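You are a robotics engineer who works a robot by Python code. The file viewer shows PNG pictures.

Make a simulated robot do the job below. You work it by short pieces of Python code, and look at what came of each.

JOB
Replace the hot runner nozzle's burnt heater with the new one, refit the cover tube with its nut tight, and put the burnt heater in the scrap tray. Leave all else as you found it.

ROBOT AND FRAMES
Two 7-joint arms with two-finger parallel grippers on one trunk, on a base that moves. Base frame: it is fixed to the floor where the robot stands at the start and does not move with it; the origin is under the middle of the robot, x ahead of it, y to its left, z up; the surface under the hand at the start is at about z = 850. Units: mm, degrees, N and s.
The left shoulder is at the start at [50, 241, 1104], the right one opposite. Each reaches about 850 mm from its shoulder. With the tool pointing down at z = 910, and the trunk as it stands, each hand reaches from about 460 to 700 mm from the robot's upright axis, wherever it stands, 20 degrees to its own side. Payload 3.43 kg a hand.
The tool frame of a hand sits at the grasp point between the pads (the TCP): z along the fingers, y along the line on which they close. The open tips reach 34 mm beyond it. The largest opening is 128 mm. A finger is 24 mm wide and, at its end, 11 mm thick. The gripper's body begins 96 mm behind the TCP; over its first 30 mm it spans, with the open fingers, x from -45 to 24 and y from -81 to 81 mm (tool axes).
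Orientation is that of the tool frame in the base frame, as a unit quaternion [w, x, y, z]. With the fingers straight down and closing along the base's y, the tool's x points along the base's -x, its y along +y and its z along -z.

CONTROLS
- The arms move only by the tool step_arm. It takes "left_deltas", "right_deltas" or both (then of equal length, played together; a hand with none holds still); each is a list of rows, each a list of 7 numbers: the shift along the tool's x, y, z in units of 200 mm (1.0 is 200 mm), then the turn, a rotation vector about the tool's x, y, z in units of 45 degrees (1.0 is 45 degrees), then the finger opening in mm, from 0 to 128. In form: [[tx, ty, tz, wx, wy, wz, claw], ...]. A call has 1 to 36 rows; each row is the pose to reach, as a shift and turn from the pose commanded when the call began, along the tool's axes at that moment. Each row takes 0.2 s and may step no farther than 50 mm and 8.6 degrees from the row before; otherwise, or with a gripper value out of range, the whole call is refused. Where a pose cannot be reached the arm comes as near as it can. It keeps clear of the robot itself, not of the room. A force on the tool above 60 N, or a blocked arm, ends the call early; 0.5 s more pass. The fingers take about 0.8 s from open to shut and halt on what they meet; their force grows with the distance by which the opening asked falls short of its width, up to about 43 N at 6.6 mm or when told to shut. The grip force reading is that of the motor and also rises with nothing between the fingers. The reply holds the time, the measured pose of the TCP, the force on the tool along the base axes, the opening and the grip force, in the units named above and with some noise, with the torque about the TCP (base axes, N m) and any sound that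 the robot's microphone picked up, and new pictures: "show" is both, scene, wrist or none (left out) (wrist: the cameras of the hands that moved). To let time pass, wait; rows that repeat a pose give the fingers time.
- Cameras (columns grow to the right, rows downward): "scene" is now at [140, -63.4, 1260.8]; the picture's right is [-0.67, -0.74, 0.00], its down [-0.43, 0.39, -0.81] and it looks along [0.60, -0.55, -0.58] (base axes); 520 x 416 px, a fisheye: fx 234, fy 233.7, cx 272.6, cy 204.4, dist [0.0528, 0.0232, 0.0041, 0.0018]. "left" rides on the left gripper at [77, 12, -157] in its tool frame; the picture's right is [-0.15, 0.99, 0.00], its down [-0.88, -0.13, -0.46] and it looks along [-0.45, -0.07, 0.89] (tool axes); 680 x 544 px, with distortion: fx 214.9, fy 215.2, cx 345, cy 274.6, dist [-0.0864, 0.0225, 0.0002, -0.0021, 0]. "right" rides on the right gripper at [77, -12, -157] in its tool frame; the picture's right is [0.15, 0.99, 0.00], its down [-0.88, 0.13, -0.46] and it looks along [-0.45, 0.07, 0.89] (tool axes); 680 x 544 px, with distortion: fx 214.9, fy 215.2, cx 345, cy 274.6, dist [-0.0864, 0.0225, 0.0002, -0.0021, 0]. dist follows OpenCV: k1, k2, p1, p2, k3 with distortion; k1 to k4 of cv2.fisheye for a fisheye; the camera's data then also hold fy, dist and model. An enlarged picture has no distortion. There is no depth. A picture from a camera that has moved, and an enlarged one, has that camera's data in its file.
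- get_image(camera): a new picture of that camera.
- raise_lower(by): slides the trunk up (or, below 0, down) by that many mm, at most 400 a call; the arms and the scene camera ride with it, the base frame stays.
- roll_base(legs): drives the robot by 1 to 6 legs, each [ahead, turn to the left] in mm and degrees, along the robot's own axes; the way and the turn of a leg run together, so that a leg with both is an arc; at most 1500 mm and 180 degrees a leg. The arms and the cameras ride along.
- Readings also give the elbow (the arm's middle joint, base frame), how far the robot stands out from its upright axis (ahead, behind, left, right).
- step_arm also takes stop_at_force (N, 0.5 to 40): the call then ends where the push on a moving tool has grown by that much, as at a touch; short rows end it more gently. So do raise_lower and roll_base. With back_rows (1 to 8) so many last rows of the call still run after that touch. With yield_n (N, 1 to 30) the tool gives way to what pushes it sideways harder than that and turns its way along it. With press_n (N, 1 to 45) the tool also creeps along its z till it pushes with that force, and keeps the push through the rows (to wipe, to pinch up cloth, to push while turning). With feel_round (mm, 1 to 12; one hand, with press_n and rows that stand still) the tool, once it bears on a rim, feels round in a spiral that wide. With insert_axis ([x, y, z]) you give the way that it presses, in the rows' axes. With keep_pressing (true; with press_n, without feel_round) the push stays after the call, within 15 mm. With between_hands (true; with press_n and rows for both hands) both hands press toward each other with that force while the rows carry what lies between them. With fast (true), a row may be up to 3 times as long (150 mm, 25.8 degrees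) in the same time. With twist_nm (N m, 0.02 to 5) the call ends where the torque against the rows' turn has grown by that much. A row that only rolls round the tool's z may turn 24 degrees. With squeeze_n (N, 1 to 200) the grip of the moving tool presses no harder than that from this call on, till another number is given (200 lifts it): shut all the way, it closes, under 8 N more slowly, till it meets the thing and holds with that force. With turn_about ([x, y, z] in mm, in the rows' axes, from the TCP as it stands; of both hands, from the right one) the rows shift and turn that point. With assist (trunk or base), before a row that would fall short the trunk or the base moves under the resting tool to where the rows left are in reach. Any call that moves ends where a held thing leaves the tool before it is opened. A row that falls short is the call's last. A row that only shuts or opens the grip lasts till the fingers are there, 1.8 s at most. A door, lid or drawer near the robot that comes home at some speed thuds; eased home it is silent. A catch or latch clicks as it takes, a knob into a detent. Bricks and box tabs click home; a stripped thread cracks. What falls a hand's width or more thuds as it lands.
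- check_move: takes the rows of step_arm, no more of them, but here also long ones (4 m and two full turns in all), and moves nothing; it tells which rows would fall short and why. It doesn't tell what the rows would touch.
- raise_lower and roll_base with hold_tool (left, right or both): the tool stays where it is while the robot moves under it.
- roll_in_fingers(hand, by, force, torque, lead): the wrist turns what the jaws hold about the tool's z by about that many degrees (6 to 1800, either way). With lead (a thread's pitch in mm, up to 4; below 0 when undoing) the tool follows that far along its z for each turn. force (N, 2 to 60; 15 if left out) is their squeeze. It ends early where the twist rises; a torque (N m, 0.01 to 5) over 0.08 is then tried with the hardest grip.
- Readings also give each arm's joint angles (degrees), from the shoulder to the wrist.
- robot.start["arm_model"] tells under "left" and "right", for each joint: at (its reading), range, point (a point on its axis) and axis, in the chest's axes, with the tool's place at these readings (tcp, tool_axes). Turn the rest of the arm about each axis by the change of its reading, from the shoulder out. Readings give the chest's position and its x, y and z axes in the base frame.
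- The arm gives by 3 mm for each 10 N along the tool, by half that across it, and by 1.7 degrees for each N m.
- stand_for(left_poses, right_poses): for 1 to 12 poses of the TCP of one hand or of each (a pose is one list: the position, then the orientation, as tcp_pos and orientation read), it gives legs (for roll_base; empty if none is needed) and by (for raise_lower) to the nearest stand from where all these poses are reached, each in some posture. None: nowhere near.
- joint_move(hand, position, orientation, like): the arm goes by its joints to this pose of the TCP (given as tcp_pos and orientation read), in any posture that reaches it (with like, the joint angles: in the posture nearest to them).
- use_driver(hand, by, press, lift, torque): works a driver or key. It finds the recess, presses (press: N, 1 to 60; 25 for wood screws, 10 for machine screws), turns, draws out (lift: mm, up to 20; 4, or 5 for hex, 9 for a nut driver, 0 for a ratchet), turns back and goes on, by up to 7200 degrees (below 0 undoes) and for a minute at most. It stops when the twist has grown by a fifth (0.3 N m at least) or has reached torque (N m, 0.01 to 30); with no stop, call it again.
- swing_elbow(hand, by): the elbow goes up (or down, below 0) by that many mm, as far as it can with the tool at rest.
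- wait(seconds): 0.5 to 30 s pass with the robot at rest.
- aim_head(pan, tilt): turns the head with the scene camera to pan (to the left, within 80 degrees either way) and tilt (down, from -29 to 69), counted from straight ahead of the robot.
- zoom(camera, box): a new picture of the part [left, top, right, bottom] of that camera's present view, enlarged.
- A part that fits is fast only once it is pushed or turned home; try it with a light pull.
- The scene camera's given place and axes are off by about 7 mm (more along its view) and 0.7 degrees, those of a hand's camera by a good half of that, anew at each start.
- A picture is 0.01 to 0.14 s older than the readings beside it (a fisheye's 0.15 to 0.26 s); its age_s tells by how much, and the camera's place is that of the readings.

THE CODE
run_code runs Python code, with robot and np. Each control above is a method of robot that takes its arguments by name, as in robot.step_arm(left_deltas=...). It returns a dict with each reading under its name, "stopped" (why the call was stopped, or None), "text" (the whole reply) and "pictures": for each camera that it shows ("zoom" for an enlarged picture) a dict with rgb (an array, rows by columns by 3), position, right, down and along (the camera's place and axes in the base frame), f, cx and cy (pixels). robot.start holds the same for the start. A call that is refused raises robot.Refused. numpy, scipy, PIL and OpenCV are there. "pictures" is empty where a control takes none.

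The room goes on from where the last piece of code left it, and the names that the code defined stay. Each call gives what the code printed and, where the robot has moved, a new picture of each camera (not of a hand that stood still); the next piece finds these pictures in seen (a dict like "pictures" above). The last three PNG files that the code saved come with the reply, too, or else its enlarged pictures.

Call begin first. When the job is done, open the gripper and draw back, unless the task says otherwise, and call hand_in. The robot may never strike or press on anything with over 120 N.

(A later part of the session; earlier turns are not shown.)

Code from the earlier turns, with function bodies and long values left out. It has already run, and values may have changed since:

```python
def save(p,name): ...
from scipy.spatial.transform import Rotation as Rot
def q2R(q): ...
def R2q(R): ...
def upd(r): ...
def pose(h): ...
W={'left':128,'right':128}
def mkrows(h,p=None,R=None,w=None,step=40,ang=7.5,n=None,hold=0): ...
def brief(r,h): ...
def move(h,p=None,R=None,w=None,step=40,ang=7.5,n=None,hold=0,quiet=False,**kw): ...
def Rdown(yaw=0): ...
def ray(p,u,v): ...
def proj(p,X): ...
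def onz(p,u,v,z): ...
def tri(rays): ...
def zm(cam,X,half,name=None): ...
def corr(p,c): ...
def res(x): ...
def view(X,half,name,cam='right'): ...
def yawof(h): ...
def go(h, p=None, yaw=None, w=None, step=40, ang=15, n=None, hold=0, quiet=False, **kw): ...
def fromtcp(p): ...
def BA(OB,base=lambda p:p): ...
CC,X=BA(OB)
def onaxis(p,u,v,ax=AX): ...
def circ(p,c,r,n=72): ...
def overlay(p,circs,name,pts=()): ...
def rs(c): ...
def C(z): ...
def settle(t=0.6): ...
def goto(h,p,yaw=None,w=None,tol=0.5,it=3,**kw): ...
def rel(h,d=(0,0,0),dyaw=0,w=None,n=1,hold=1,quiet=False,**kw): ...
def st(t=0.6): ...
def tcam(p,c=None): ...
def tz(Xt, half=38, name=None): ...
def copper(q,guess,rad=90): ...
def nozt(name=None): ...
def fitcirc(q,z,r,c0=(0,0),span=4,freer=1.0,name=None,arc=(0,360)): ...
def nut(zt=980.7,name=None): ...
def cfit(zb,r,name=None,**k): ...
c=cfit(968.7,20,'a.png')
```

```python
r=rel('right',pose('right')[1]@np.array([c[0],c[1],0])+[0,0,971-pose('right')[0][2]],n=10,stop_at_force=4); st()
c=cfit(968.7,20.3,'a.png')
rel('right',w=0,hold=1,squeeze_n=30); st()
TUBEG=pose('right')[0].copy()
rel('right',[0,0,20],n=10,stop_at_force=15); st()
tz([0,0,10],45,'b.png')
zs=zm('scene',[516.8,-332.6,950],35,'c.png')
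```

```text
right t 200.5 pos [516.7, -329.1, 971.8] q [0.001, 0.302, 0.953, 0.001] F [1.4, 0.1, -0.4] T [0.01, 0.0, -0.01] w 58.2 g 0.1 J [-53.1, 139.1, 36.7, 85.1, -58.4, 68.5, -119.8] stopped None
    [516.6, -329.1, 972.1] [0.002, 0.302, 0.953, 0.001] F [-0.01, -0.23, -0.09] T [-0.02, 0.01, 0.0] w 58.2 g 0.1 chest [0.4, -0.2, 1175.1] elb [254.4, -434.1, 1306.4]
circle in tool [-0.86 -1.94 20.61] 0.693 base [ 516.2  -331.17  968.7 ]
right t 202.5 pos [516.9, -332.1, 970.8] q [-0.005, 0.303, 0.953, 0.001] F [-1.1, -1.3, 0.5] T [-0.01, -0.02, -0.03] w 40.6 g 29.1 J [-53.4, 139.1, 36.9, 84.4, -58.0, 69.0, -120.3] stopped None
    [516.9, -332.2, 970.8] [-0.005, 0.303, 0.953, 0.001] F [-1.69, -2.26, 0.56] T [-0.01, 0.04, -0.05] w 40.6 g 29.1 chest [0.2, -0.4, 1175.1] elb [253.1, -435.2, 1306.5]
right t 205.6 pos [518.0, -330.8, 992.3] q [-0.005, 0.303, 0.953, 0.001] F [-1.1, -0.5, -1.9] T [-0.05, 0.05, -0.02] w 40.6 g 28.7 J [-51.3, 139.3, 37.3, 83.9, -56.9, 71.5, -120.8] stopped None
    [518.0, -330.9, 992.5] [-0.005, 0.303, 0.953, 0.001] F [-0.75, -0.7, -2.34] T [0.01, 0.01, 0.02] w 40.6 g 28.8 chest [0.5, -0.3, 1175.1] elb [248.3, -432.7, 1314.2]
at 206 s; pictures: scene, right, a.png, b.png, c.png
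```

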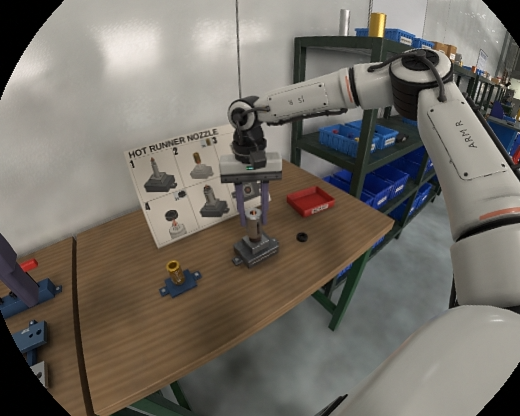

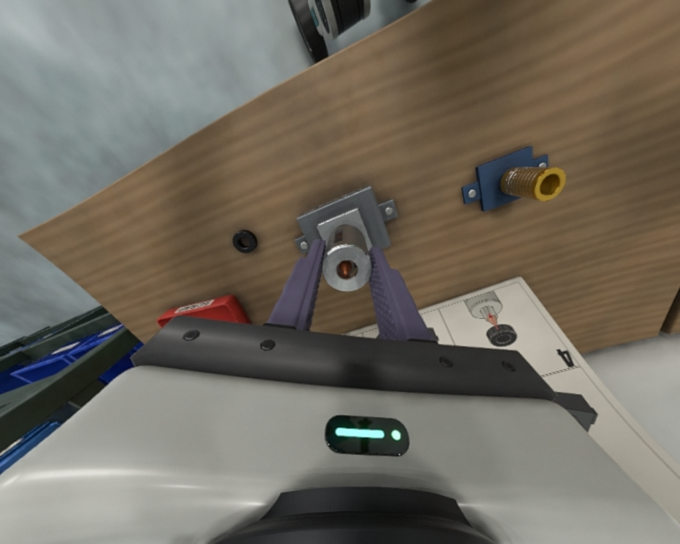

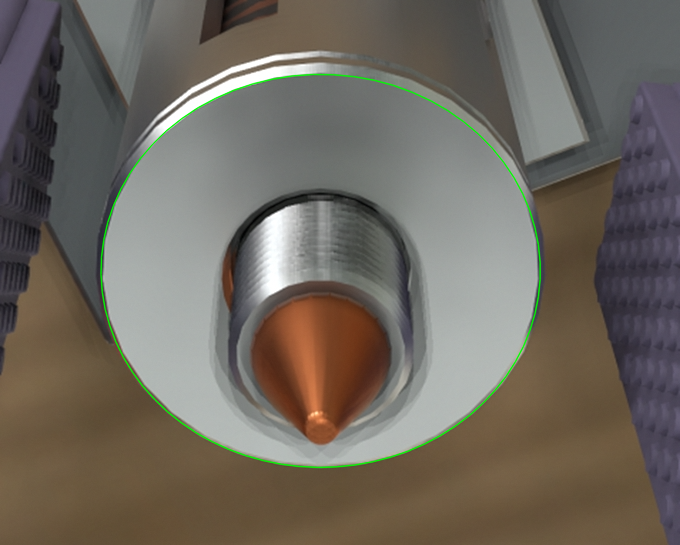

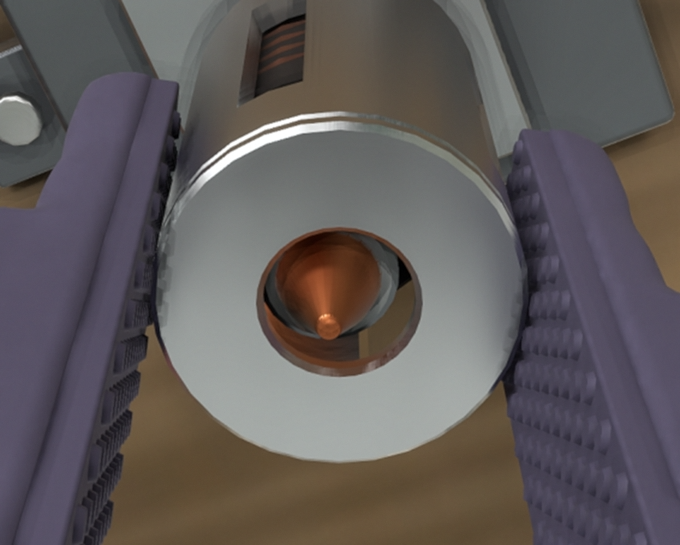

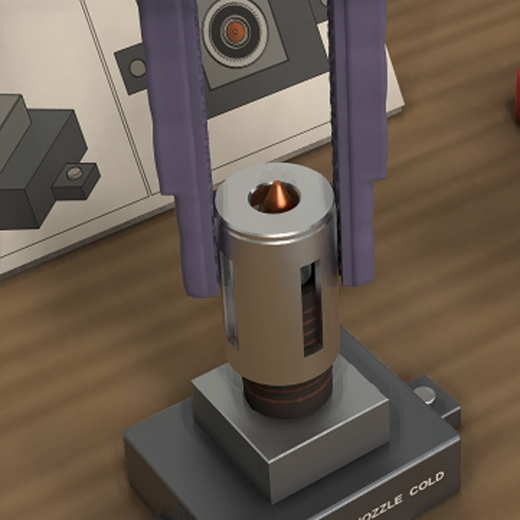

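```python
r=rel('right',[-1,-0.7,95],n=24,stop_at_force=10); st()
zs=zm('scene',[516.8,-332.6,970],45,'a.png')
assert not r['stopped'] and pose('right')[0][2]>1080
go('right',[425,-215,1088],-35,step=20,hold=2); st()
go('right',[425,-215,940],-35,step=20,hold=2); st()
zs=zm('scene',[516.8,-332.6,940],30,'b.png')
```

```text
right t 211.4 pos [514.8, -332.0, 1085.5] q [-0.004, 0.303, 0.953, 0.001] F [0.6, 0.0, -2.3] T [0.01, 0.0, -0.01] w 40.6 g 28.8 J [-43.9, 140.3, 40.8, 78.7, -53.3, 83.8, -123.1] stopped None
    [514.9, -332.2, 1085.7] [-0.004, 0.303, 0.953, 0.001] F [-0.31, 0.05, -1.65] T [0.02, 0.01, 0.01] w 40.6 g 29.5 chest [0.2, -0.7, 1176.2] elb [230.4, -427.0, 1343.8]
right t 214.2 pos [426.5, -215.0, 1088.6] q [-0.001, 0.299, 0.954, 0.0] F [-0.3, -0.2, -1.0] T [0.0, -0.01, 0.02] w 40.6 g 29.1 J [-39.6, 140.2, 51.6, 104.4, -54.6, 81.0, -96.5] stopped None
    [426.6, -215.0, 1088.5] [0.0, 0.299, 0.954, 0.0] F [-0.12, 0.12, -2.15] T [0.0, 0.01, -0.02] w 40.6 g 28.8 chest [0.2, -0.6, 1175.9] elb [219.8, -428.6, 1360.0]
right t 216.9 pos [422.4, -216.0, 940.0] q [0.0, 0.299, 0.954, 0.0] F [0.0, -0.1, -2.1] T [0.01, -0.04, 0.01] w 40.6 g 29.2 J [-53.3, 140.8, 43.1, 112.1, -69.6, 61.5, -89.2] stopped None
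    [422.5, -216.1, 940.1] [0.0, 0.299, 0.954, 0.0] F [0.03, -0.07, -1.95] T [-0.01, -0.03, -0.02] w 40.6 g 29.9 chest [0.2, -0.7, 1176.5] elb [259.6, -425.8, 1310.8]
at 218 s; pictures: scene, right, a.png, b.png
```

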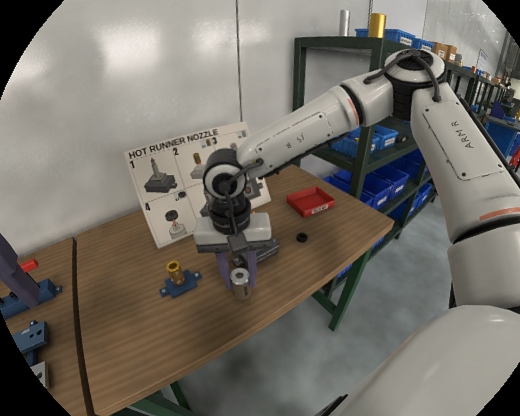

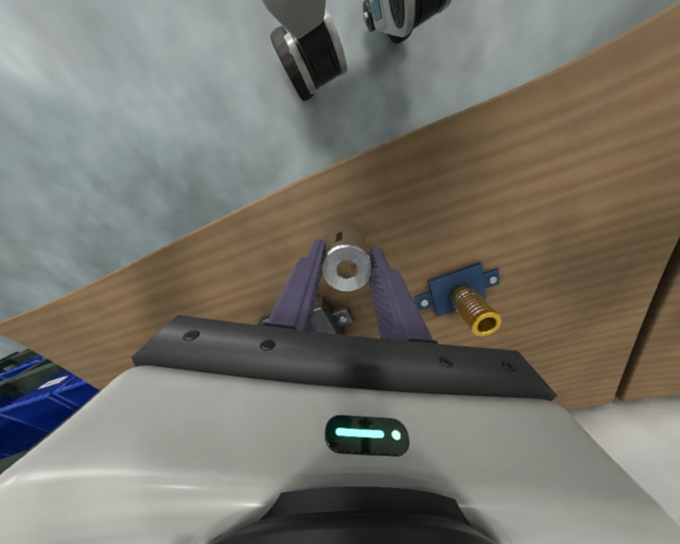

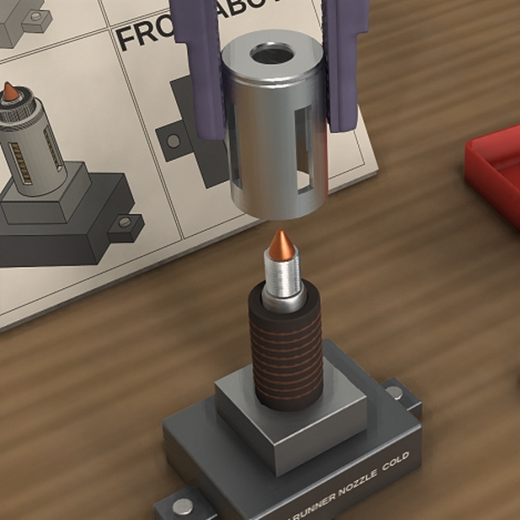

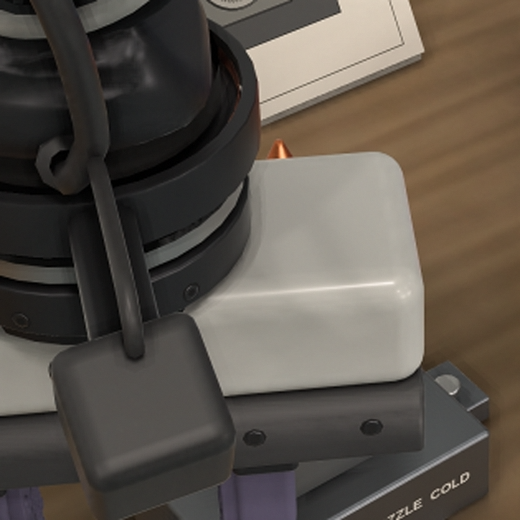

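```python
r=rel('right',[0,0,-28],n=24,stop_at_force=4); st()
assert r['stopped']
TUBEP=pose('right')[0].copy()
rel('right',w=58,hold=2); st()
rel('right',[0,0,50],n=6,stop_at_force=5); st()
go('right',[425,-215,1055],-35,step=20,hold=2); st()
go('right',[516.3,-331.8,1050],-35,w=50,step=25,hold=2); st()
go('right',[516.3,-331.8,1005],-35,step=10,hold=2); st()
c=cfit(955,15,'a.png',freer=2)
zs=zm('scene',[516.8,-332.6,940],30,'b.png')
```

```text
right t 222.1 pos [423.9, -215.7, 919.7] q [-0.001, 0.299, 0.954, 0.0] F [0.7, 0.3, -0.6] T [0.03, 0.01, 0.0] w 40.6 g 28.5 J [-55.7, 141.8, 42.0, 111.7, -71.5, 58.8, -88.3] stopped stopped in row 20 (right hand): the force on the tool changed by as much as was asked; the commanded pose now lies on the row's line, as far along as the tool got
    [423.9, -215.7, 919.7] [-0.001, 0.299, 0.954, 0.0] F [-0.09, -0.26, 0.3] T [0.01, 0.02, 0.05] w 40.6 g 29.1 chest [0.1, -0.6, 1176.5] elb [270.6, -420.0, 1304.4]
right t 223.6 pos [423.7, -215.6, 919.7] q [0.003, 0.299, 0.954, -0.002] F [-0.8, 1.3, 0.3] T [0.01, 0.03, -0.02] w 57.8 g 0.1 J [-55.5, 142.1, 41.8, 112.1, -72.1, 58.6, -87.6] stopped None
    [423.7, -215.5, 919.8] [0.003, 0.299, 0.954, -0.002] F [0.16, 0.05, 0.09] T [-0.01, 0.02, -0.01] w 57.8 g 0.1 chest [0.1, -0.6, 1176.5] elb [268.8, -421.8, 1306.9]
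right t 226.6 pos [424.2, -215.5, 969.8] q [0.003, 0.299, 0.954, -0.002] F [-0.1, -0.1, -0.6] T [-0.02, -0.01, 0.04] w 57.8 g 0.0 J [-49.4, 140.4, 44.1, 112.0, -66.4, 64.8, -90.6] stopped None
    [424.3, -215.6, 969.5] [0.003, 0.299, 0.954, -0.002] F [0.21, 0.57, 0.08] T [0.01, 0.0, -0.01] w 57.8 g 0.1 chest [0.1, -0.6, 1176.5] elb [249.0, -426.3, 1326.9]
right t 228.8 pos [424.1, -215.2, 1056.2] q [0.0, 0.303, 0.953, 0.002] F [-0.1, 0.0, 0.3] T [0.01, -0.01, 0.0] w 57.8 g 0.0 J [-40.7, 139.9, 48.4, 107.7, -56.8, 75.9, -94.9] stopped None
    [424.0, -215.2, 1056.1] [0.0, 0.303, 0.953, 0.002] F [-0.12, -0.04, 0.2] T [-0.02, -0.02, 0.0] w 57.8 g 0.0 chest [0.1, -0.6, 1176.5] elb [220.9, -426.6, 1353.7]
right t 231.0 pos [514.9, -330.8, 1047.2] q [-0.002, 0.3, 0.954, 0.0] F [-0.1, -0.3, 0.3] T [0.0, 0.01, 0.0] w 50.3 g 0.0 J [-49.6, 136.7, 45.7, 82.5, -59.9, 81.5, -119.5] stopped None
    [515.2, -330.7, 1047.2] [-0.001, 0.3, 0.954, -0.001] F [0.06, 0.1, 0.39] T [-0.02, -0.02, -0.04] w 50.3 g 0.0 chest [0.7, -0.1, 1176.4] elb [237.8, -443.5, 1318.8]
right t 233.1 pos [516.8, -332.4, 1006.1] q [-0.001, 0.3, 0.954, -0.001] F [-0.2, 1.3, -0.6] T [-0.01, -0.03, 0.0] w 50.3 g 0.1 J [-53.2, 136.3, 44.0, 83.9, -61.6, 76.1, -119.0] stopped None
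    [516.9, -332.2, 1006.2] [-0.001, 0.3, 0.954, -0.001] F [-0.18, -0.02, 0.29] T [0.0, 0.0, -0.02] w 50.3 g 0.0 chest [0.7, -0.1, 1176.4] elb [244.9, -443.9, 1306.7]
circle in tool [-2.99  1.92 13.66] 0.423 base [ 520.33 -332.4   954.99]
at 234 s; pictures: scene, right, a.png, b.png
```

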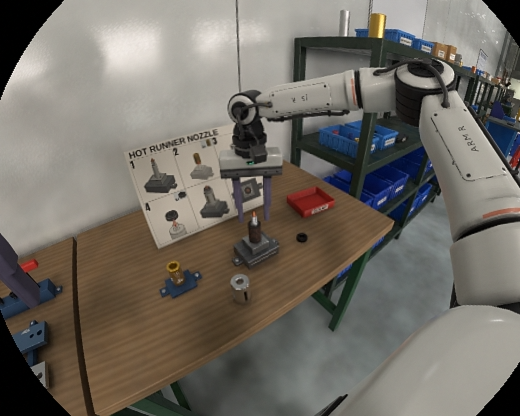

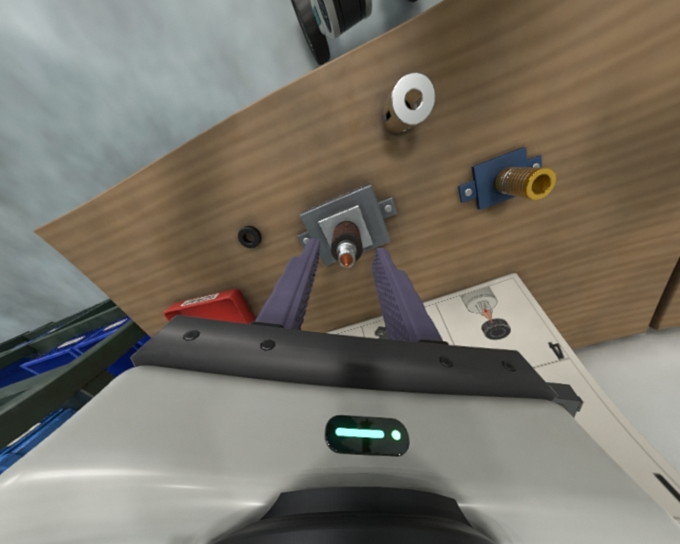

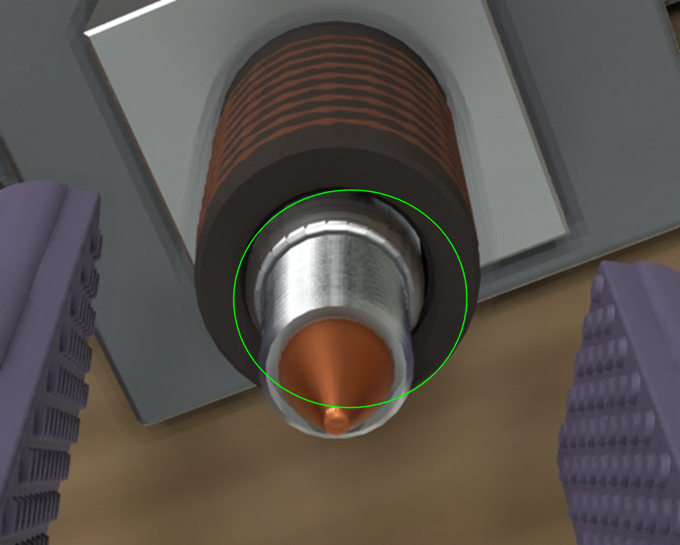

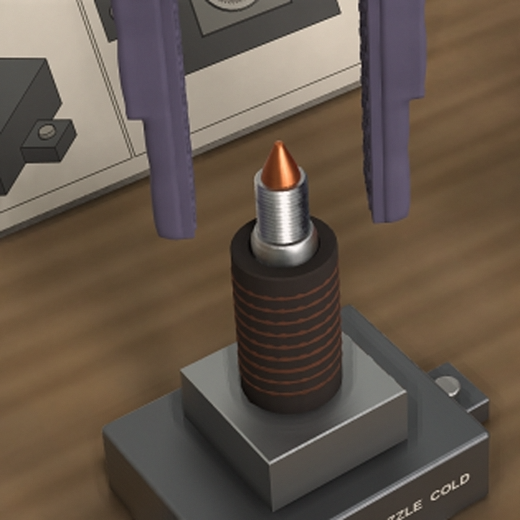

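```python
REFSEAT=zs
tp,tR=pose('right')
q=tz([0,0,tp[2]-955],38)
print('apex',onz(q,336,420,tp[2]-997))
print('cone base',fitcirc(q,tp[2]-984.5,6.0,span=2))
for zz in (956,958,960,962): print(zz,fitcirc(q,tp[2]-zz,16.3,span=2.5,name='a.png' if zz==958 else None))
print('foot',onz(q,338,20,tp[2]-903))
print('head corners',[tp+tR@onz(q,*uv,tp[2]-903) for uv in [(85,35),(568,234)]])
```

```text
apex [ 1.24 -0.66  9.2 ]
cone base (array([ 0.63, -0.5 ,  6.04]), np.float64(0.682))
956 (array([-0.56,  0.04, 16.28]), np.float64(0.532))
958 (array([ 0.2 , -0.1 , 16.13]), np.float64(0.533))
960 (array([ 0.97, -0.23, 15.97]), np.float64(0.535))
962 (array([ 1.74, -0.37, 15.81]), np.float64(0.537))
foot [ 16.9   -2.03 103.2 ]
head corners [array([ 487.97, -356.18,  903.1 ]), array([ 543.96, -308.37,  902.9 ])]
at 234 s; pictures: a.png
```

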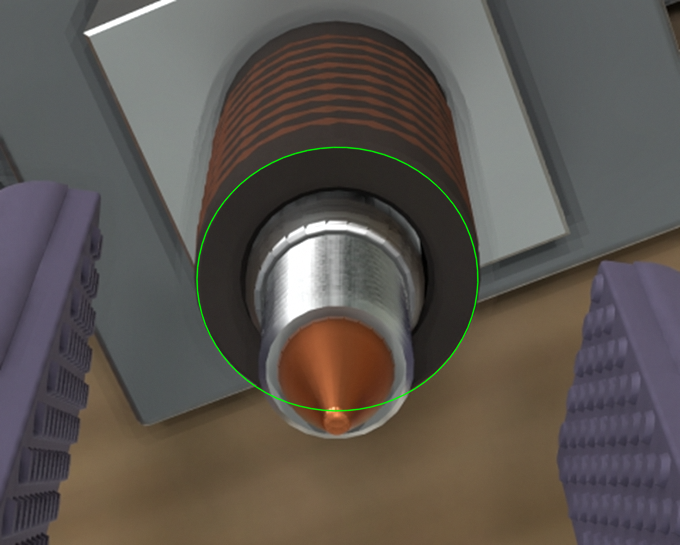

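```python
rel('right',tR@np.array([0.7,-0.4,0]),w=26,hold=3); st()
r=rel('right',[0,0,-18],n=18,stop_at_force=3); st()
ZSEAT=pose('right')[0][2]
REFQ=tz([0,0,34],38,'a.png')
rel('right',[0,0,4],n=1); rel('right',w=48,hold=2); st()
c=cfit(984.5,6.0,span=2.5)
r=rel('right',pose('right')[1]@np.array([c[0],c[1],0])+[0,0,966-pose('right')[0][2]],n=10,stop_at_force=4); st()
c=cfit(959,16.0,'b.png',span=2.5)
```

```text
right t 235.7 pos [516.9, -332.2, 1006.3] q [-0.001, 0.3, 0.954, -0.001] F [0.5, 0.1, 0.2] T [-0.01, -0.03, -0.01] w 25.9 g 0.0 J [-53.2, 136.4, 44.0, 84.0, -61.7, 76.1, -119.0] stopped None
    [516.9, -332.2, 1006.3] [-0.001, 0.3, 0.954, -0.001] F [-0.18, -0.27, 0.15] T [0.0, 0.0, 0.0] w 25.9 g 0.1 chest [0.7, -0.1, 1176.4] elb [244.9, -443.9, 1306.7]
right t 240.4 pos [516.6, -330.6, 991.8] q [-0.001, 0.3, 0.954, -0.001] F [-1.0, -0.2, 1.4] T [0.03, -0.02, -0.01] w 25.9 g 0.2 J [-54.5, 136.4, 43.4, 84.3, -62.1, 74.3, -118.7] stopped stopped in row 18 (right hand): the force on the tool changed by as much as was asked; the commanded pose now lies on the row's line, as far along as the tool got
    [516.6, -330.5, 991.8] [-0.001, 0.3, 0.954, -0.001] F [0.16, 0.15, -0.31] T [-0.01, 0.0, 0.01] w 25.9 g 0.1 chest [0.7, -0.1, 1176.4] elb [251.0, -446.6, 1301.1]
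right t 241.5 pos [517.7, -332.0, 995.9] q [-0.001, 0.3, 0.954, -0.001] F [0.2, 0.5, -0.3] T [0.02, -0.01, 0.0] w 25.9 g 0.0 J [-54.2, 136.5, 43.5, 84.2, -62.0, 74.6, -118.8] stopped None
right t 242.7 pos [517.7, -332.0, 996.0] q [-0.001, 0.3, 0.954, -0.001] F [-0.7, 0.0, 0.5] T [0.02, -0.02, -0.02] w 47.5 g 0.1 J [-54.1, 136.5, 43.5, 84.2, -62.0, 74.7, -118.8] stopped None
    [517.7, -332.0, 995.9] [-0.001, 0.3, 0.954, -0.001] F [0.15, -0.2, 0.16] T [-0.01, 0.0, 0.03] w 47.5 g 0.1 chest [0.7, -0.1, 1176.4] elb [250.0, -445.2, 1302.2]
circle in tool [ 0.72 -1.14  6.1 ] 0.683 base [ 516.43 -332.53  984.5 ]
right t 245.7 pos [516.9, -333.5, 966.3] q [-0.001, 0.3, 0.954, -0.001] F [-0.4, -1.0, 0.3] T [-0.02, 0.04, 0.02] w 47.5 g 0.1 J [-56.8, 136.3, 42.3, 85.1, -63.2, 70.9, -118.3] stopped None
    [516.8, -333.3, 966.3] [-0.001, 0.3, 0.954, -0.001] F [-0.09, -0.03, -0.18] T [-0.01, 0.02, 0.03] w 47.5 g 0.1 chest [0.7, -0.1, 1176.4] elb [252.4, -445.2, 1291.7]
circle in tool [ 1.    0.83 16.15] 0.51 base [ 516.44 -332.06  959.  ]
at 246 s; pictures: scene, right, a.png, b.png
```

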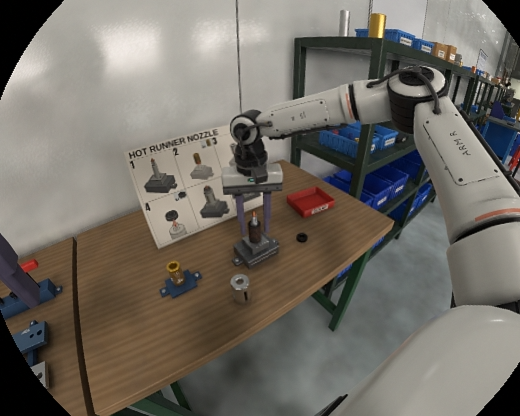

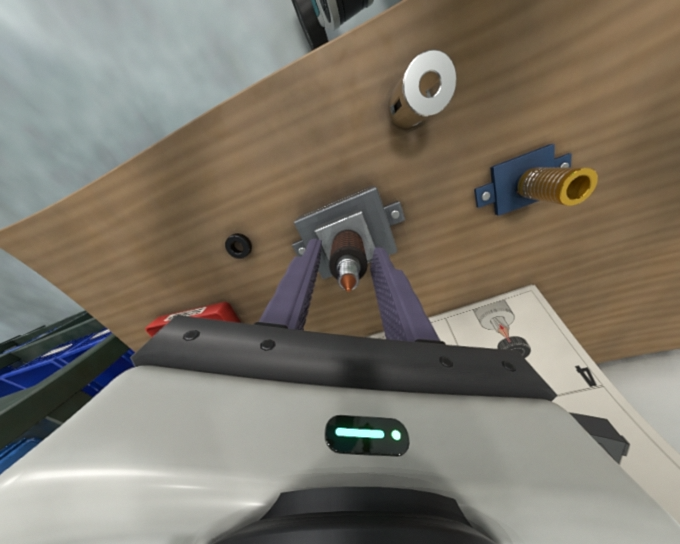

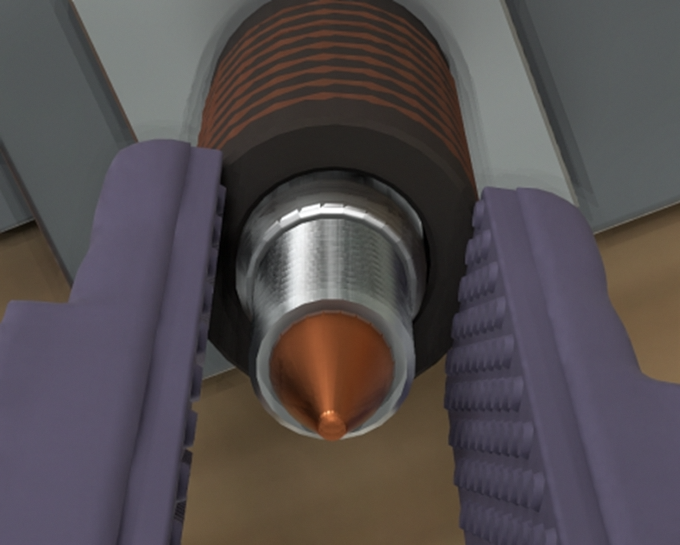

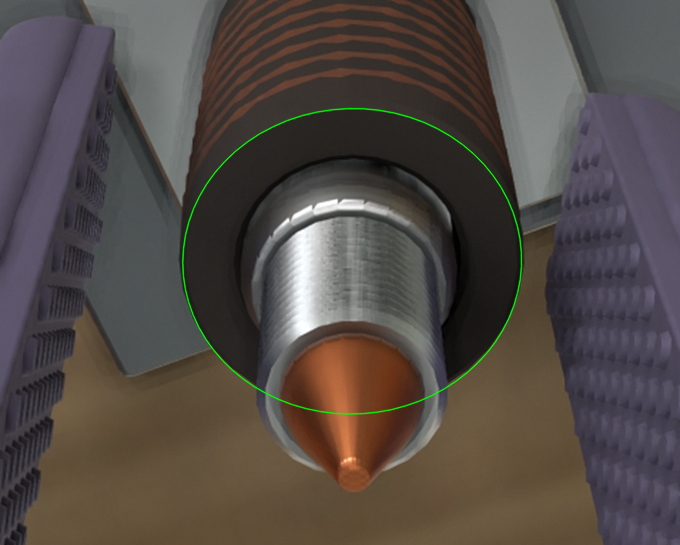

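```python
rel('right',w=0,hold=1,squeeze_n=30); st()
OLDG=pose('right')[0].copy()
r=rel('right',[0,0,16],n=16,stop_at_force=20); st()
zs=zm('scene',[516.8,-332.6,925],25,'c.png')
tz([0,0,60],38,'a.png');
```

```text
right t 248.4 pos [517.1, -333.0, 966.3] q [0.001, 0.3, 0.954, 0.002] F [2.0, 1.9, -0.2] T [-0.01, 0.02, 0.0] w 31.5 g 25.9 J [-56.7, 136.0, 42.3, 85.3, -63.3, 70.7, -118.4] stopped None
    [517.1, -333.0, 966.3] [0.001, 0.3, 0.954, 0.002] F [1.94, 2.5, 0.25] T [0.0, 0.0, -0.01] w 31.5 g 25.5 chest [1.1, 0.0, 1175.6] elb [253.0, -449.7, 1294.5]
right t 252.6 pos [516.4, -332.5, 981.8] q [0.001, 0.3, 0.954, 0.002] F [-0.1, 0.9, -2.3] T [0.05, 0.03, -0.01] w 31.5 g 25.6 J [-55.1, 136.2, 42.6, 84.9, -62.4, 72.5, -118.7] stopped None
    [516.4, -332.5, 982.0] [0.001, 0.3, 0.954, 0.001] F [0.39, 0.48, -2.14] T [0.01, 0.0, -0.02] w 31.5 g 25.4 chest [1.1, -0.3, 1175.6] elb [247.8, -445.1, 1297.9]
at 253 s; pictures: scene, right, c.png, a.png
```

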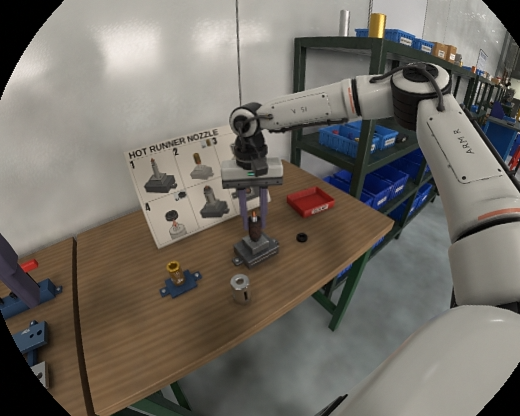

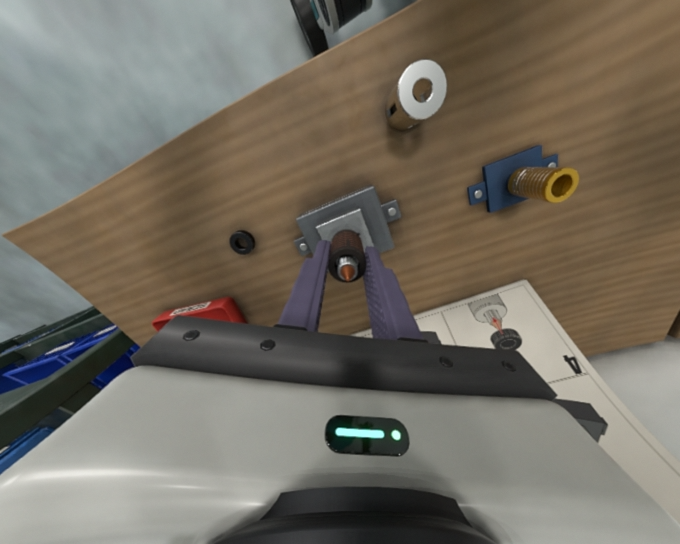

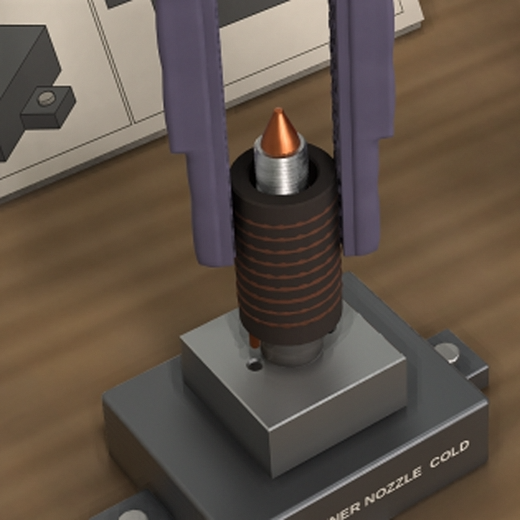

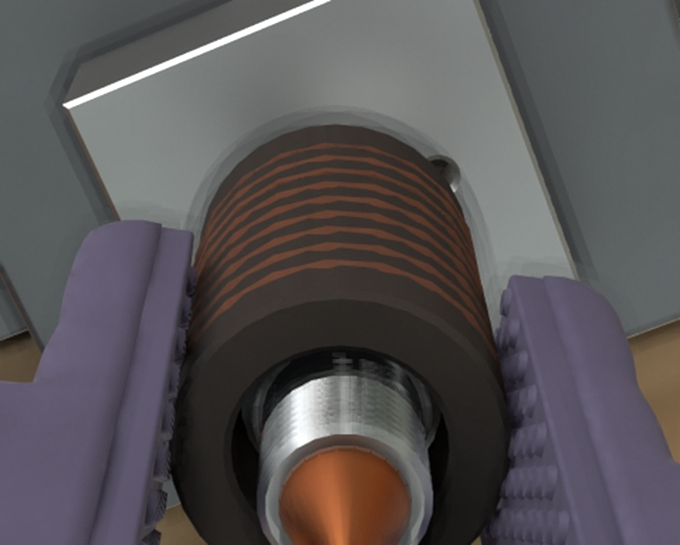

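```python
r=rel('right',[0,0,108],n=27,stop_at_force=12); st()
zs=zm('scene',[516.8,-332.6,1030],30,'a.png')
assert not r['stopped']
go('right',[530,-480,1090],-35,step=25,hold=2); st()
HS=zm('scene',[516.8,-332.6,915],22,'b.png')
z=view([540,-610,870],70,'c.png')
```

```text
right t 259.2 pos [517.4, -333.3, 1089.9] q [0.001, 0.3, 0.954, 0.001] F [0.2, 0.7, -2.6] T [-0.03, 0.0, -0.01] w 31.5 g 25.2 J [-46.3, 138.4, 46.4, 78.1, -57.2, 86.6, -121.9] stopped None
    [517.3, -333.1, 1089.8] [0.001, 0.3, 0.954, 0.001] F [-0.13, -0.01, -1.97] T [-0.03, -0.02, -0.03] w 31.5 g 25.0 chest [0.7, 0.3, 1176.9] elb [233.6, -437.2, 1332.9]
right t 261.6 pos [527.5, -481.1, 1091.5] q [0.001, 0.3, 0.954, 0.001] F [-0.2, 0.1, -2.1] T [0.03, 0.0, -0.03] w 31.5 g 25.3 J [-49.7, 132.9, 42.0, 57.0, -59.6, 91.7, -146.1] stopped None
    [527.6, -481.0, 1091.6] [0.001, 0.3, 0.954, 0.001] F [-0.33, -0.53, -1.73] T [-0.02, -0.01, -0.01] w 31.5 g 25.7 chest [0.7, 0.2, 1176.9] elb [226.2, -460.6, 1308.2]
12 [ 527.5 -481.  1091.6] [  76.85  -12.05 -155.33]
at 263 s; pictures: scene, right, a.png, b.png, c.png
```

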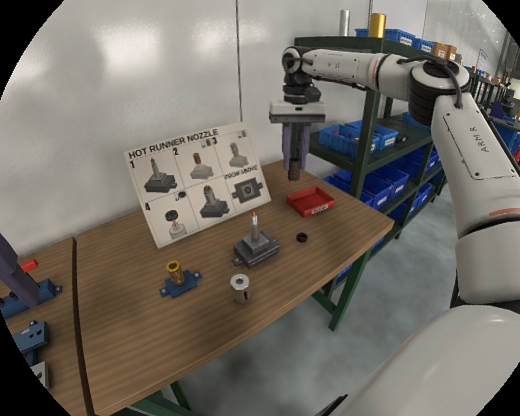

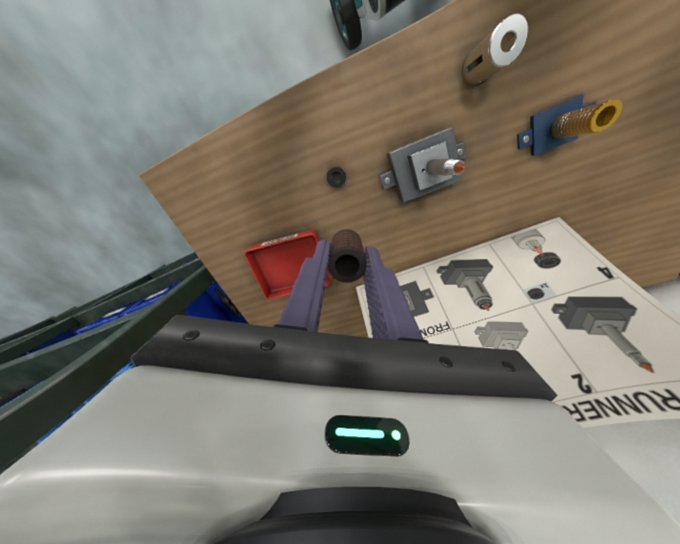

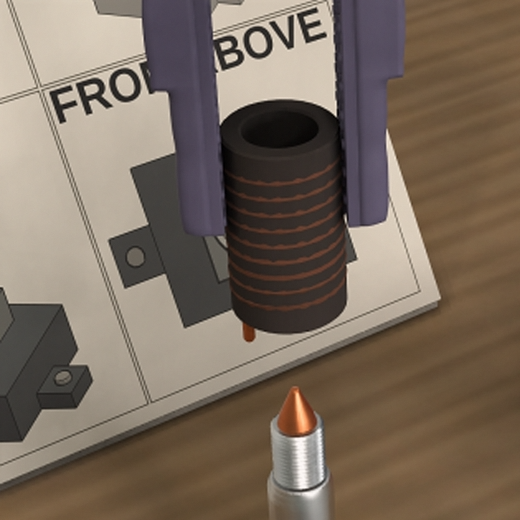

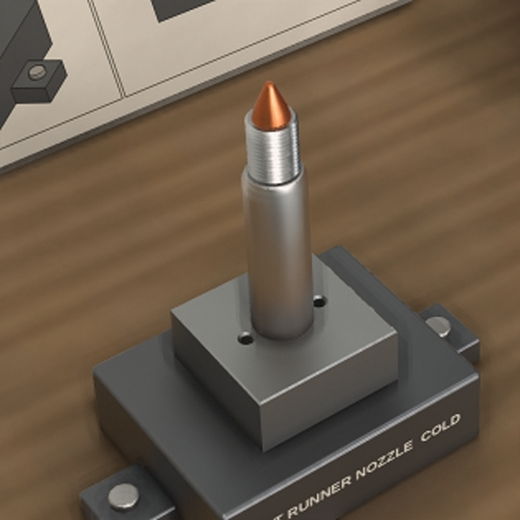

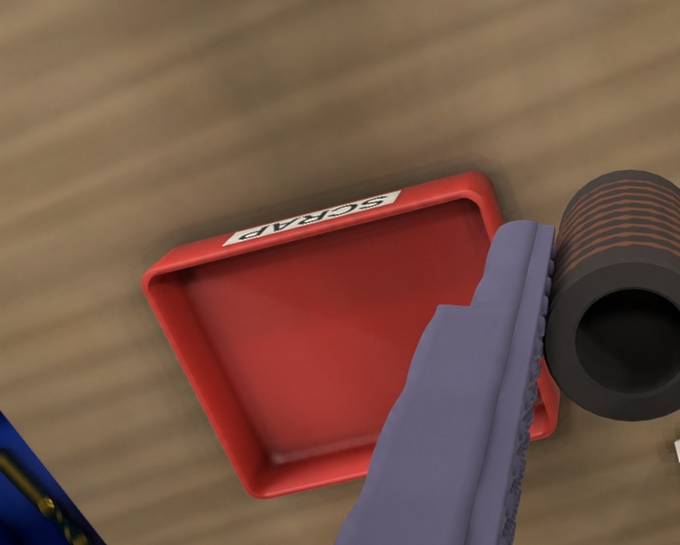

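```python
q=corr(z,CC)
for zz in (870,878): print([onz(q,*uv,zz) for uv in [(144,280),(252,500),(560,432),(485,186)]])
print(onz(q,273,461,853))
cs=[onz(q,*uv,876) for uv in [(144,280),(252,500),(560,432),(485,186)]]; TR=np.mean(cs,0); print(TR)
def Rt(yaw,th): return Rot.from_euler('z',yaw,degrees=True).as_matrix()@Rot.from_euler('y',-th,degrees=True).as_matrix()@np.diag([-1.,1,-1])
RT=Rt(-20,52); print(RT)
pT=np.array([TR[0],TR[1],0])-np.r_[RT[:2,2],0]*30+[0,0,990]
print(pT)
rows=mkrows('right',pT,RT)
print(robot.check_move(right_deltas=rows)['text'])
print(robot.check_move(right_deltas=mkrows('right',pT-[0,0,85],RT))['text'])
```

```text
[array([ 506.73, -687.7 ,  870.  ]), array([ 613.09, -712.89,  870.  ]), array([ 643.74, -571.99,  870.  ]), array([ 534.34, -545.93,  870.  ])]
[array([ 505.64, -682.61,  878.  ]), array([ 609.74, -707.27,  878.  ]), array([ 639.74, -569.36,  878.  ]), array([ 532.67, -543.85,  878.  ])]
[ 606.81 -703.17  853.  ]
[ 572.58 -626.74  876.  ]
[[-0.58  0.34  0.74]
 [ 0.21  0.94 -0.27]
 [-0.79  0.   -0.62]]
[ 550.37 -618.65  990.  ]
every row is in reach
every row is in reach
at 263 s; pictures: scene
```

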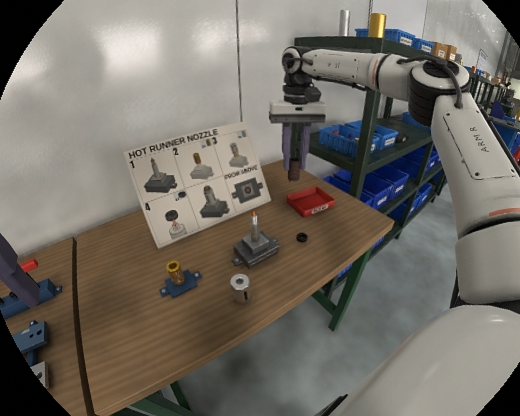

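```python
pT=np.array([TR[0],TR[1],0])-np.array([0.94,-0.34,0])*18+[0,0,985]
st(); move('right',pT,RT,step=15,ang=4,hold=2); r=st(); print(r['right_joint angles'])
zm('scene',[572,-627,900],45,'a.png');
```

```text
[527.5, -481.0, 1091.6] [0.001, 0.3, 0.954, 0.001] F [-0.38, 0.28, -2.0] T [0.01, 0.02, -0.02] w 31.5 g 25.2 chest [0.7, 0.3, 1176.9] elb [226.2, -460.6, 1308.2]
right t 266.9 pos [557.0, -620.0, 985.3] q [0.43, 0.156, 0.886, -0.078] F [-0.2, -0.2, -2.0] T [0.04, 0.06, -0.01] w 31.5 g 25.1 J [-41.8, 95.2, 29.5, 89.9, -120.1, 32.8, -136.1] stopped None
    [557.1, -619.9, 985.6] [0.43, 0.156, 0.886, -0.078] F [0.15, 0.07, -2.22] T [0.04, 0.09, -0.03] w 31.5 g 25.5 chest [-0.1, -0.6, 1177.5] elb [91.6, -546.5, 1190.9]
[-41.8, 95.2, 29.5, 89.9, -120.0, 32.8, -136.2]
at 268 s; pictures: scene, right, a.png
```

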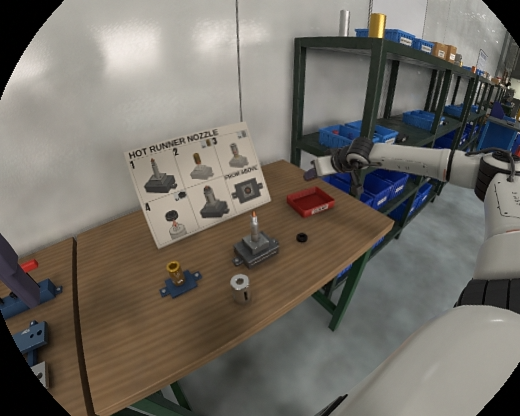

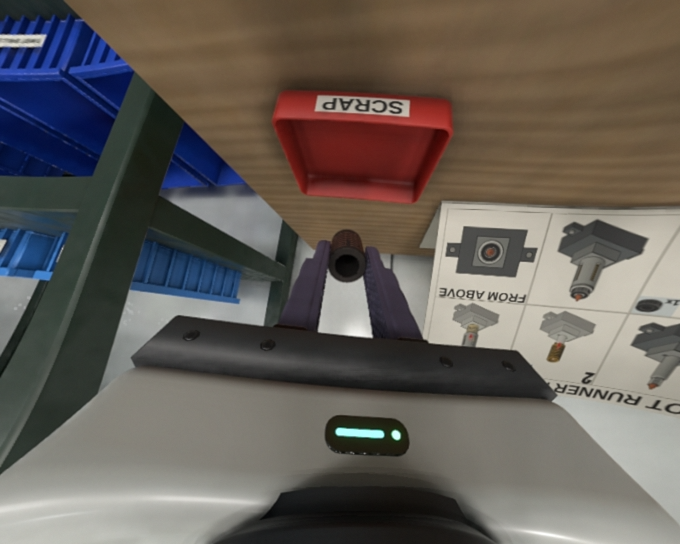

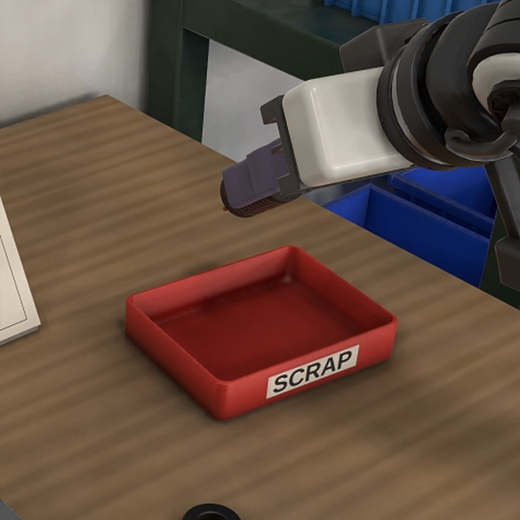

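```python
pw=corr(seen['right'],CC)
cs2=[(273,120),(304,197),(417,203),(452,130)]
for uv0,uv in zip([(144,280),(252,500),(560,432),(485,186)],cs2): print(tri([ray(q,*uv0),ray(pw,*uv)]))
tp,tR=pose('right')
rel('right',np.array([-0.94,0.34,0])*8+[0,0,-55],n=8,stop_at_force=4); st()
zm('scene',[572,-627,880],40,'a.png');
```

```text
(array([ 506.2 , -683.95,  874.31]), [0.86, 0.86])
(array([ 607.5 , -702.5 ,  883.23]), [0.9, 0.9])
(array([ 638.46, -566.94,  878.32]), [2.31, 2.31])
(array([ 533.11, -544.4 ,  876.02]), [0.04, 0.04])
right t 270.4 pos [550.5, -615.8, 928.1] q [0.43, 0.156, 0.886, -0.078] F [-0.7, -0.2, -2.8] T [0.05, 0.06, 0.03] w 31.5 g 25.3 J [-50.6, 97.6, 26.7, 89.5, -133.4, 24.4, -119.1] stopped None
    [550.5, -615.8, 928.3] [0.43, 0.156, 0.886, -0.078] F [-0.12, -0.2, -1.76] T [0.0, 0.05, 0.0] w 31.5 g 25.2 chest [-0.1, -0.6, 1177.5] elb [99.5, -546.9, 1194.3]
at 271 s; pictures: scene, right, a.png
```

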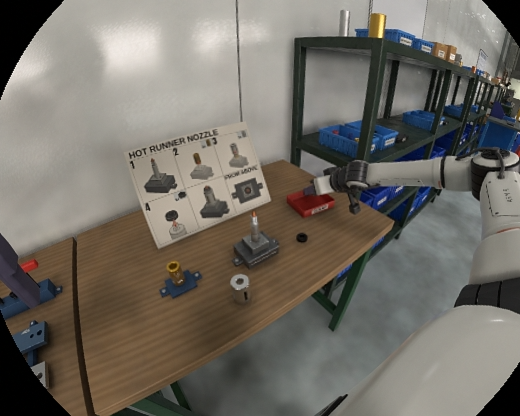

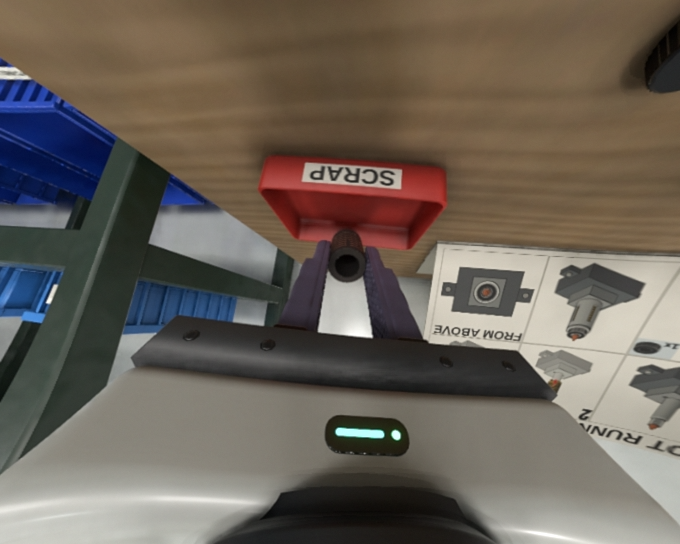

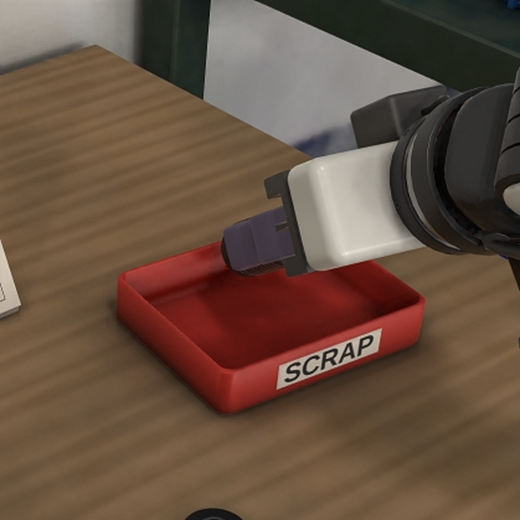

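```python
r=rel('right',[0,0,-28],n=24,stop_at_force=3); st()
zm('scene',[572,-627,880],40,'a.png');
if r['stopped'] and pose('right')[0][2]<915:
    rel('right',w=46,n=1,hold=4); r=st(1.5); print(r['text'][-150:])
    tp,tR=pose('right')
    rel('right',[-15,5,70],n=8,stop_at_force=5); st()
    zm('scene',[572,-627,880],40,'b.png');
```

```text
right t 276.0 pos [547.3, -616.6, 906.2] q [0.433, 0.155, 0.884, -0.079] F [0.3, -0.8, -0.1] T [-0.03, -0.05, 0.0] w 31.5 g 25.6 J [-59.0, 99.3, 29.3, 88.1, -144.6, 20.9, -106.0] stopped stopped in row 22 (right hand): the force on the tool changed by as much as was asked; the commanded pose now lies on the row's line, as far along as the tool got
    [546.9, -616.3, 906.5] [0.43, 0.156, 0.886, -0.077] F [0.41, -0.27, 0.24] T [-0.03, -0.03, 0.0] w 31.5 g 25.5 chest [0.9, -0.5, 1182.4] elb [113.4, -544.8, 1199.3]
right t 278.1 pos [546.9, -616.2, 906.6] q [0.43, 0.156, 0.886, -0.077] F [-0.8, 1.0, 0.5] T [-0.03, 0.03, 0.02] w 46.8 g 0.0 J [-58.2, 99.4, 28.6, 88.0, -142.8, 20.9, -107.5] stopped None
    [546.9, -616.3, 906.5] [0.43, 0.156, 0.886, -0.077] F [0.14, 0.16, 0.26] T [0.01, -0.02, -0.04] w 46.8 g 0.2 chest [0.9, -0.5, 1182.4] elb [113.4, -544.8, 1199.3]
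280.0, 454.0, 660.0]
chest position: [0.9, -0.5, 1182.4]
chest axes: [[1.0, 0.0, 0.0], [0.0, 1.0, 0.0], [0.0, 0.0, 1.0]]
head pan, tilt: [-42.1, 35.5]
right t 282.9 pos [532.4, -612.5, 977.9] q [0.43, 0.156, 0.886, -0.077] F [-0.3, -0.8, 0.0] T [0.02, 0.02, 0.0] w 46.8 g 0.0 J [-36.9, 87.3, 28.6, 95.6, -125.4, 37.3, -137.5] stopped None
    [532.5, -612.6, 977.6] [0.43, 0.157, 0.886, -0.077] F [0.0, 0.12, -0.18] T [-0.02, -0.01, -0.03] w 46.8 g 0.1 chest [0.1, -0.8, 1180.2] elb [61.4, -552.8, 1164.7]
at 284 s; pictures: scene, right, a.png, b.png
```

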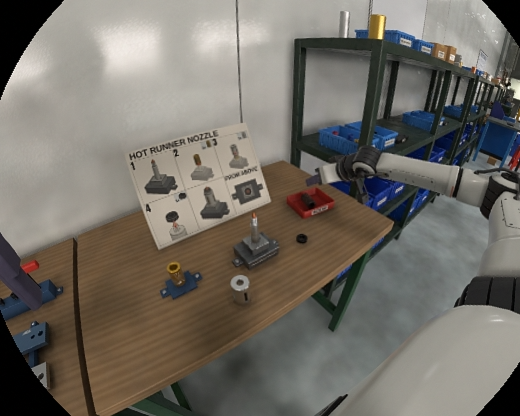

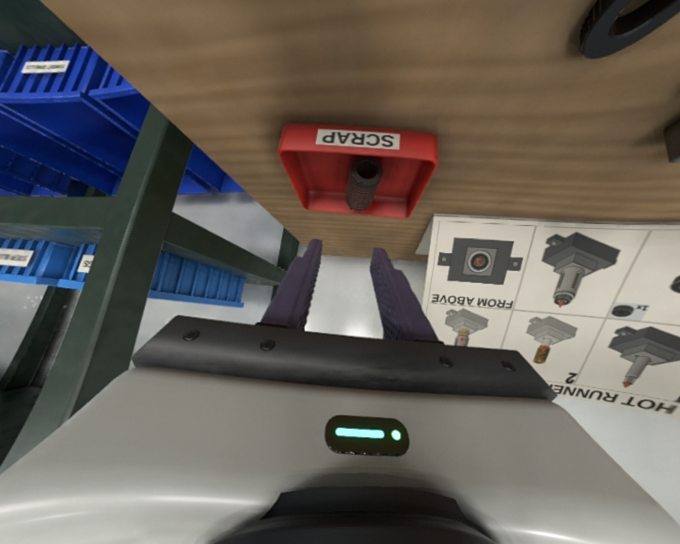

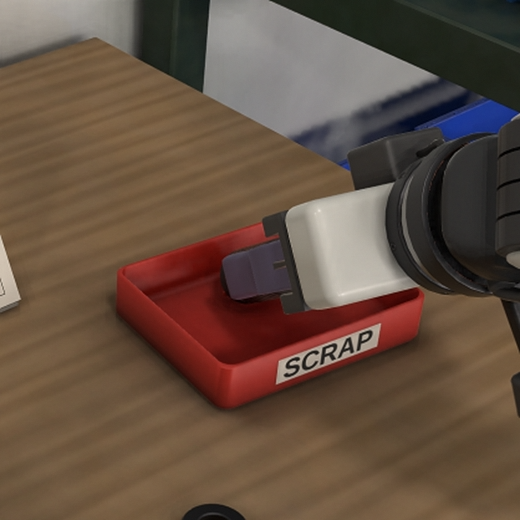

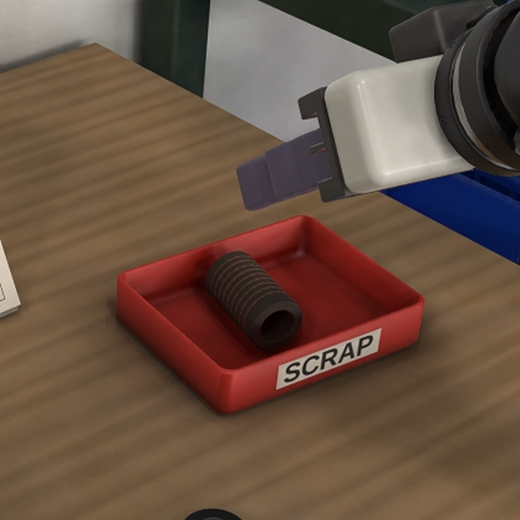

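```python
move('right',[520,-500,1060],Rdown(-20),step=15,ang=4,hold=2); st()
go('right',[516.5,-332,1045],-10,w=70,step=25,hold=2); r=st()
z=view([516.8,-332.6,903],32,'a.png')
zm('scene',[554,-113,890],25,'b.png');
for yaw in (-35,-90):
    print(robot.check_move(right_deltas=mkrows('right',[554,-113,1040],Rdown(yaw)))['text'])
    print(robot.check_move(right_deltas=mkrows('right',[554,-113,930],Rdown(yaw)))['text'])
```

```text
right t 286.9 pos [521.3, -497.4, 1058.3] q [-0.001, 0.173, 0.985, -0.001] F [0.4, 0.3, 0.2] T [0.03, 0.0, -0.04] w 46.8 g 0.2 J [-50.2, 130.4, 37.0, 60.5, -58.7, 85.9, -162.1] stopped None
    [521.2, -497.7, 1058.3] [0.0, 0.173, 0.985, -0.001] F [0.01, -0.15, -0.18] T [-0.02, -0.04, -0.01] w 46.8 g 0.1 chest [0.6, 0.1, 1184.4] elb [221.2, -470.0, 1306.5]
right t 289.4 pos [517.4, -333.5, 1047.0] q [-0.001, 0.088, 0.996, -0.001] F [-0.2, -0.3, 0.7] T [-0.02, 0.0, 0.03] w 70.7 g 0.0 J [-47.9, 139.2, 39.9, 81.9, -56.3, 77.9, -146.6] stopped None
    [517.5, -333.5, 1047.2] [-0.001, 0.088, 0.996, -0.001] F [0.5, -0.13, -0.2] T [0.01, -0.01, 0.01] w 70.7 g 0.0 chest [0.6, 0.1, 1184.4] elb [241.8, -435.5, 1335.0]
13 [ 517.5 -333.6 1047.2] [  77.03  -10.25 -155.64]
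right hand would fall short: row 4, 5, 6 (row 4: joint 1, 2 at its end (1 is at the shoulder); short by 25.0 mm and 3.0 degrees; another posture of the arm reaches the last pose; with assist the robot looks for a place from which the rows are in reach)
right hand would fall short: row 4, 5, 6, 7 (row 4: joint 1, 2 at its end (1 is at the shoulder); short by 13.0 mm and 1.0 degrees; another posture of the arm reaches the last pose; with assist the robot looks for a place from which the rows are in reach)
right hand would fall short: row 7, 8, 9, 10, 11 (row 7: joint 1, 2 at its end (1 is at the shoulder); short by 16.0 mm and 5.0 degrees; another posture of the arm reaches the last pose; with assist the robot looks for a place from which the rows are in reach)
right hand would fall short: row 7, 8, 9, 10, 11 (row 7: joint 1, 2 at its end (1 is at the shoulder); short by 26.0 mm and 7.0 degrees; another posture of the arm reaches the last pose; with assist the robot looks for a place from which the rows are in reach)
at 291 s; pictures: scene, right, a.png, b.png
```

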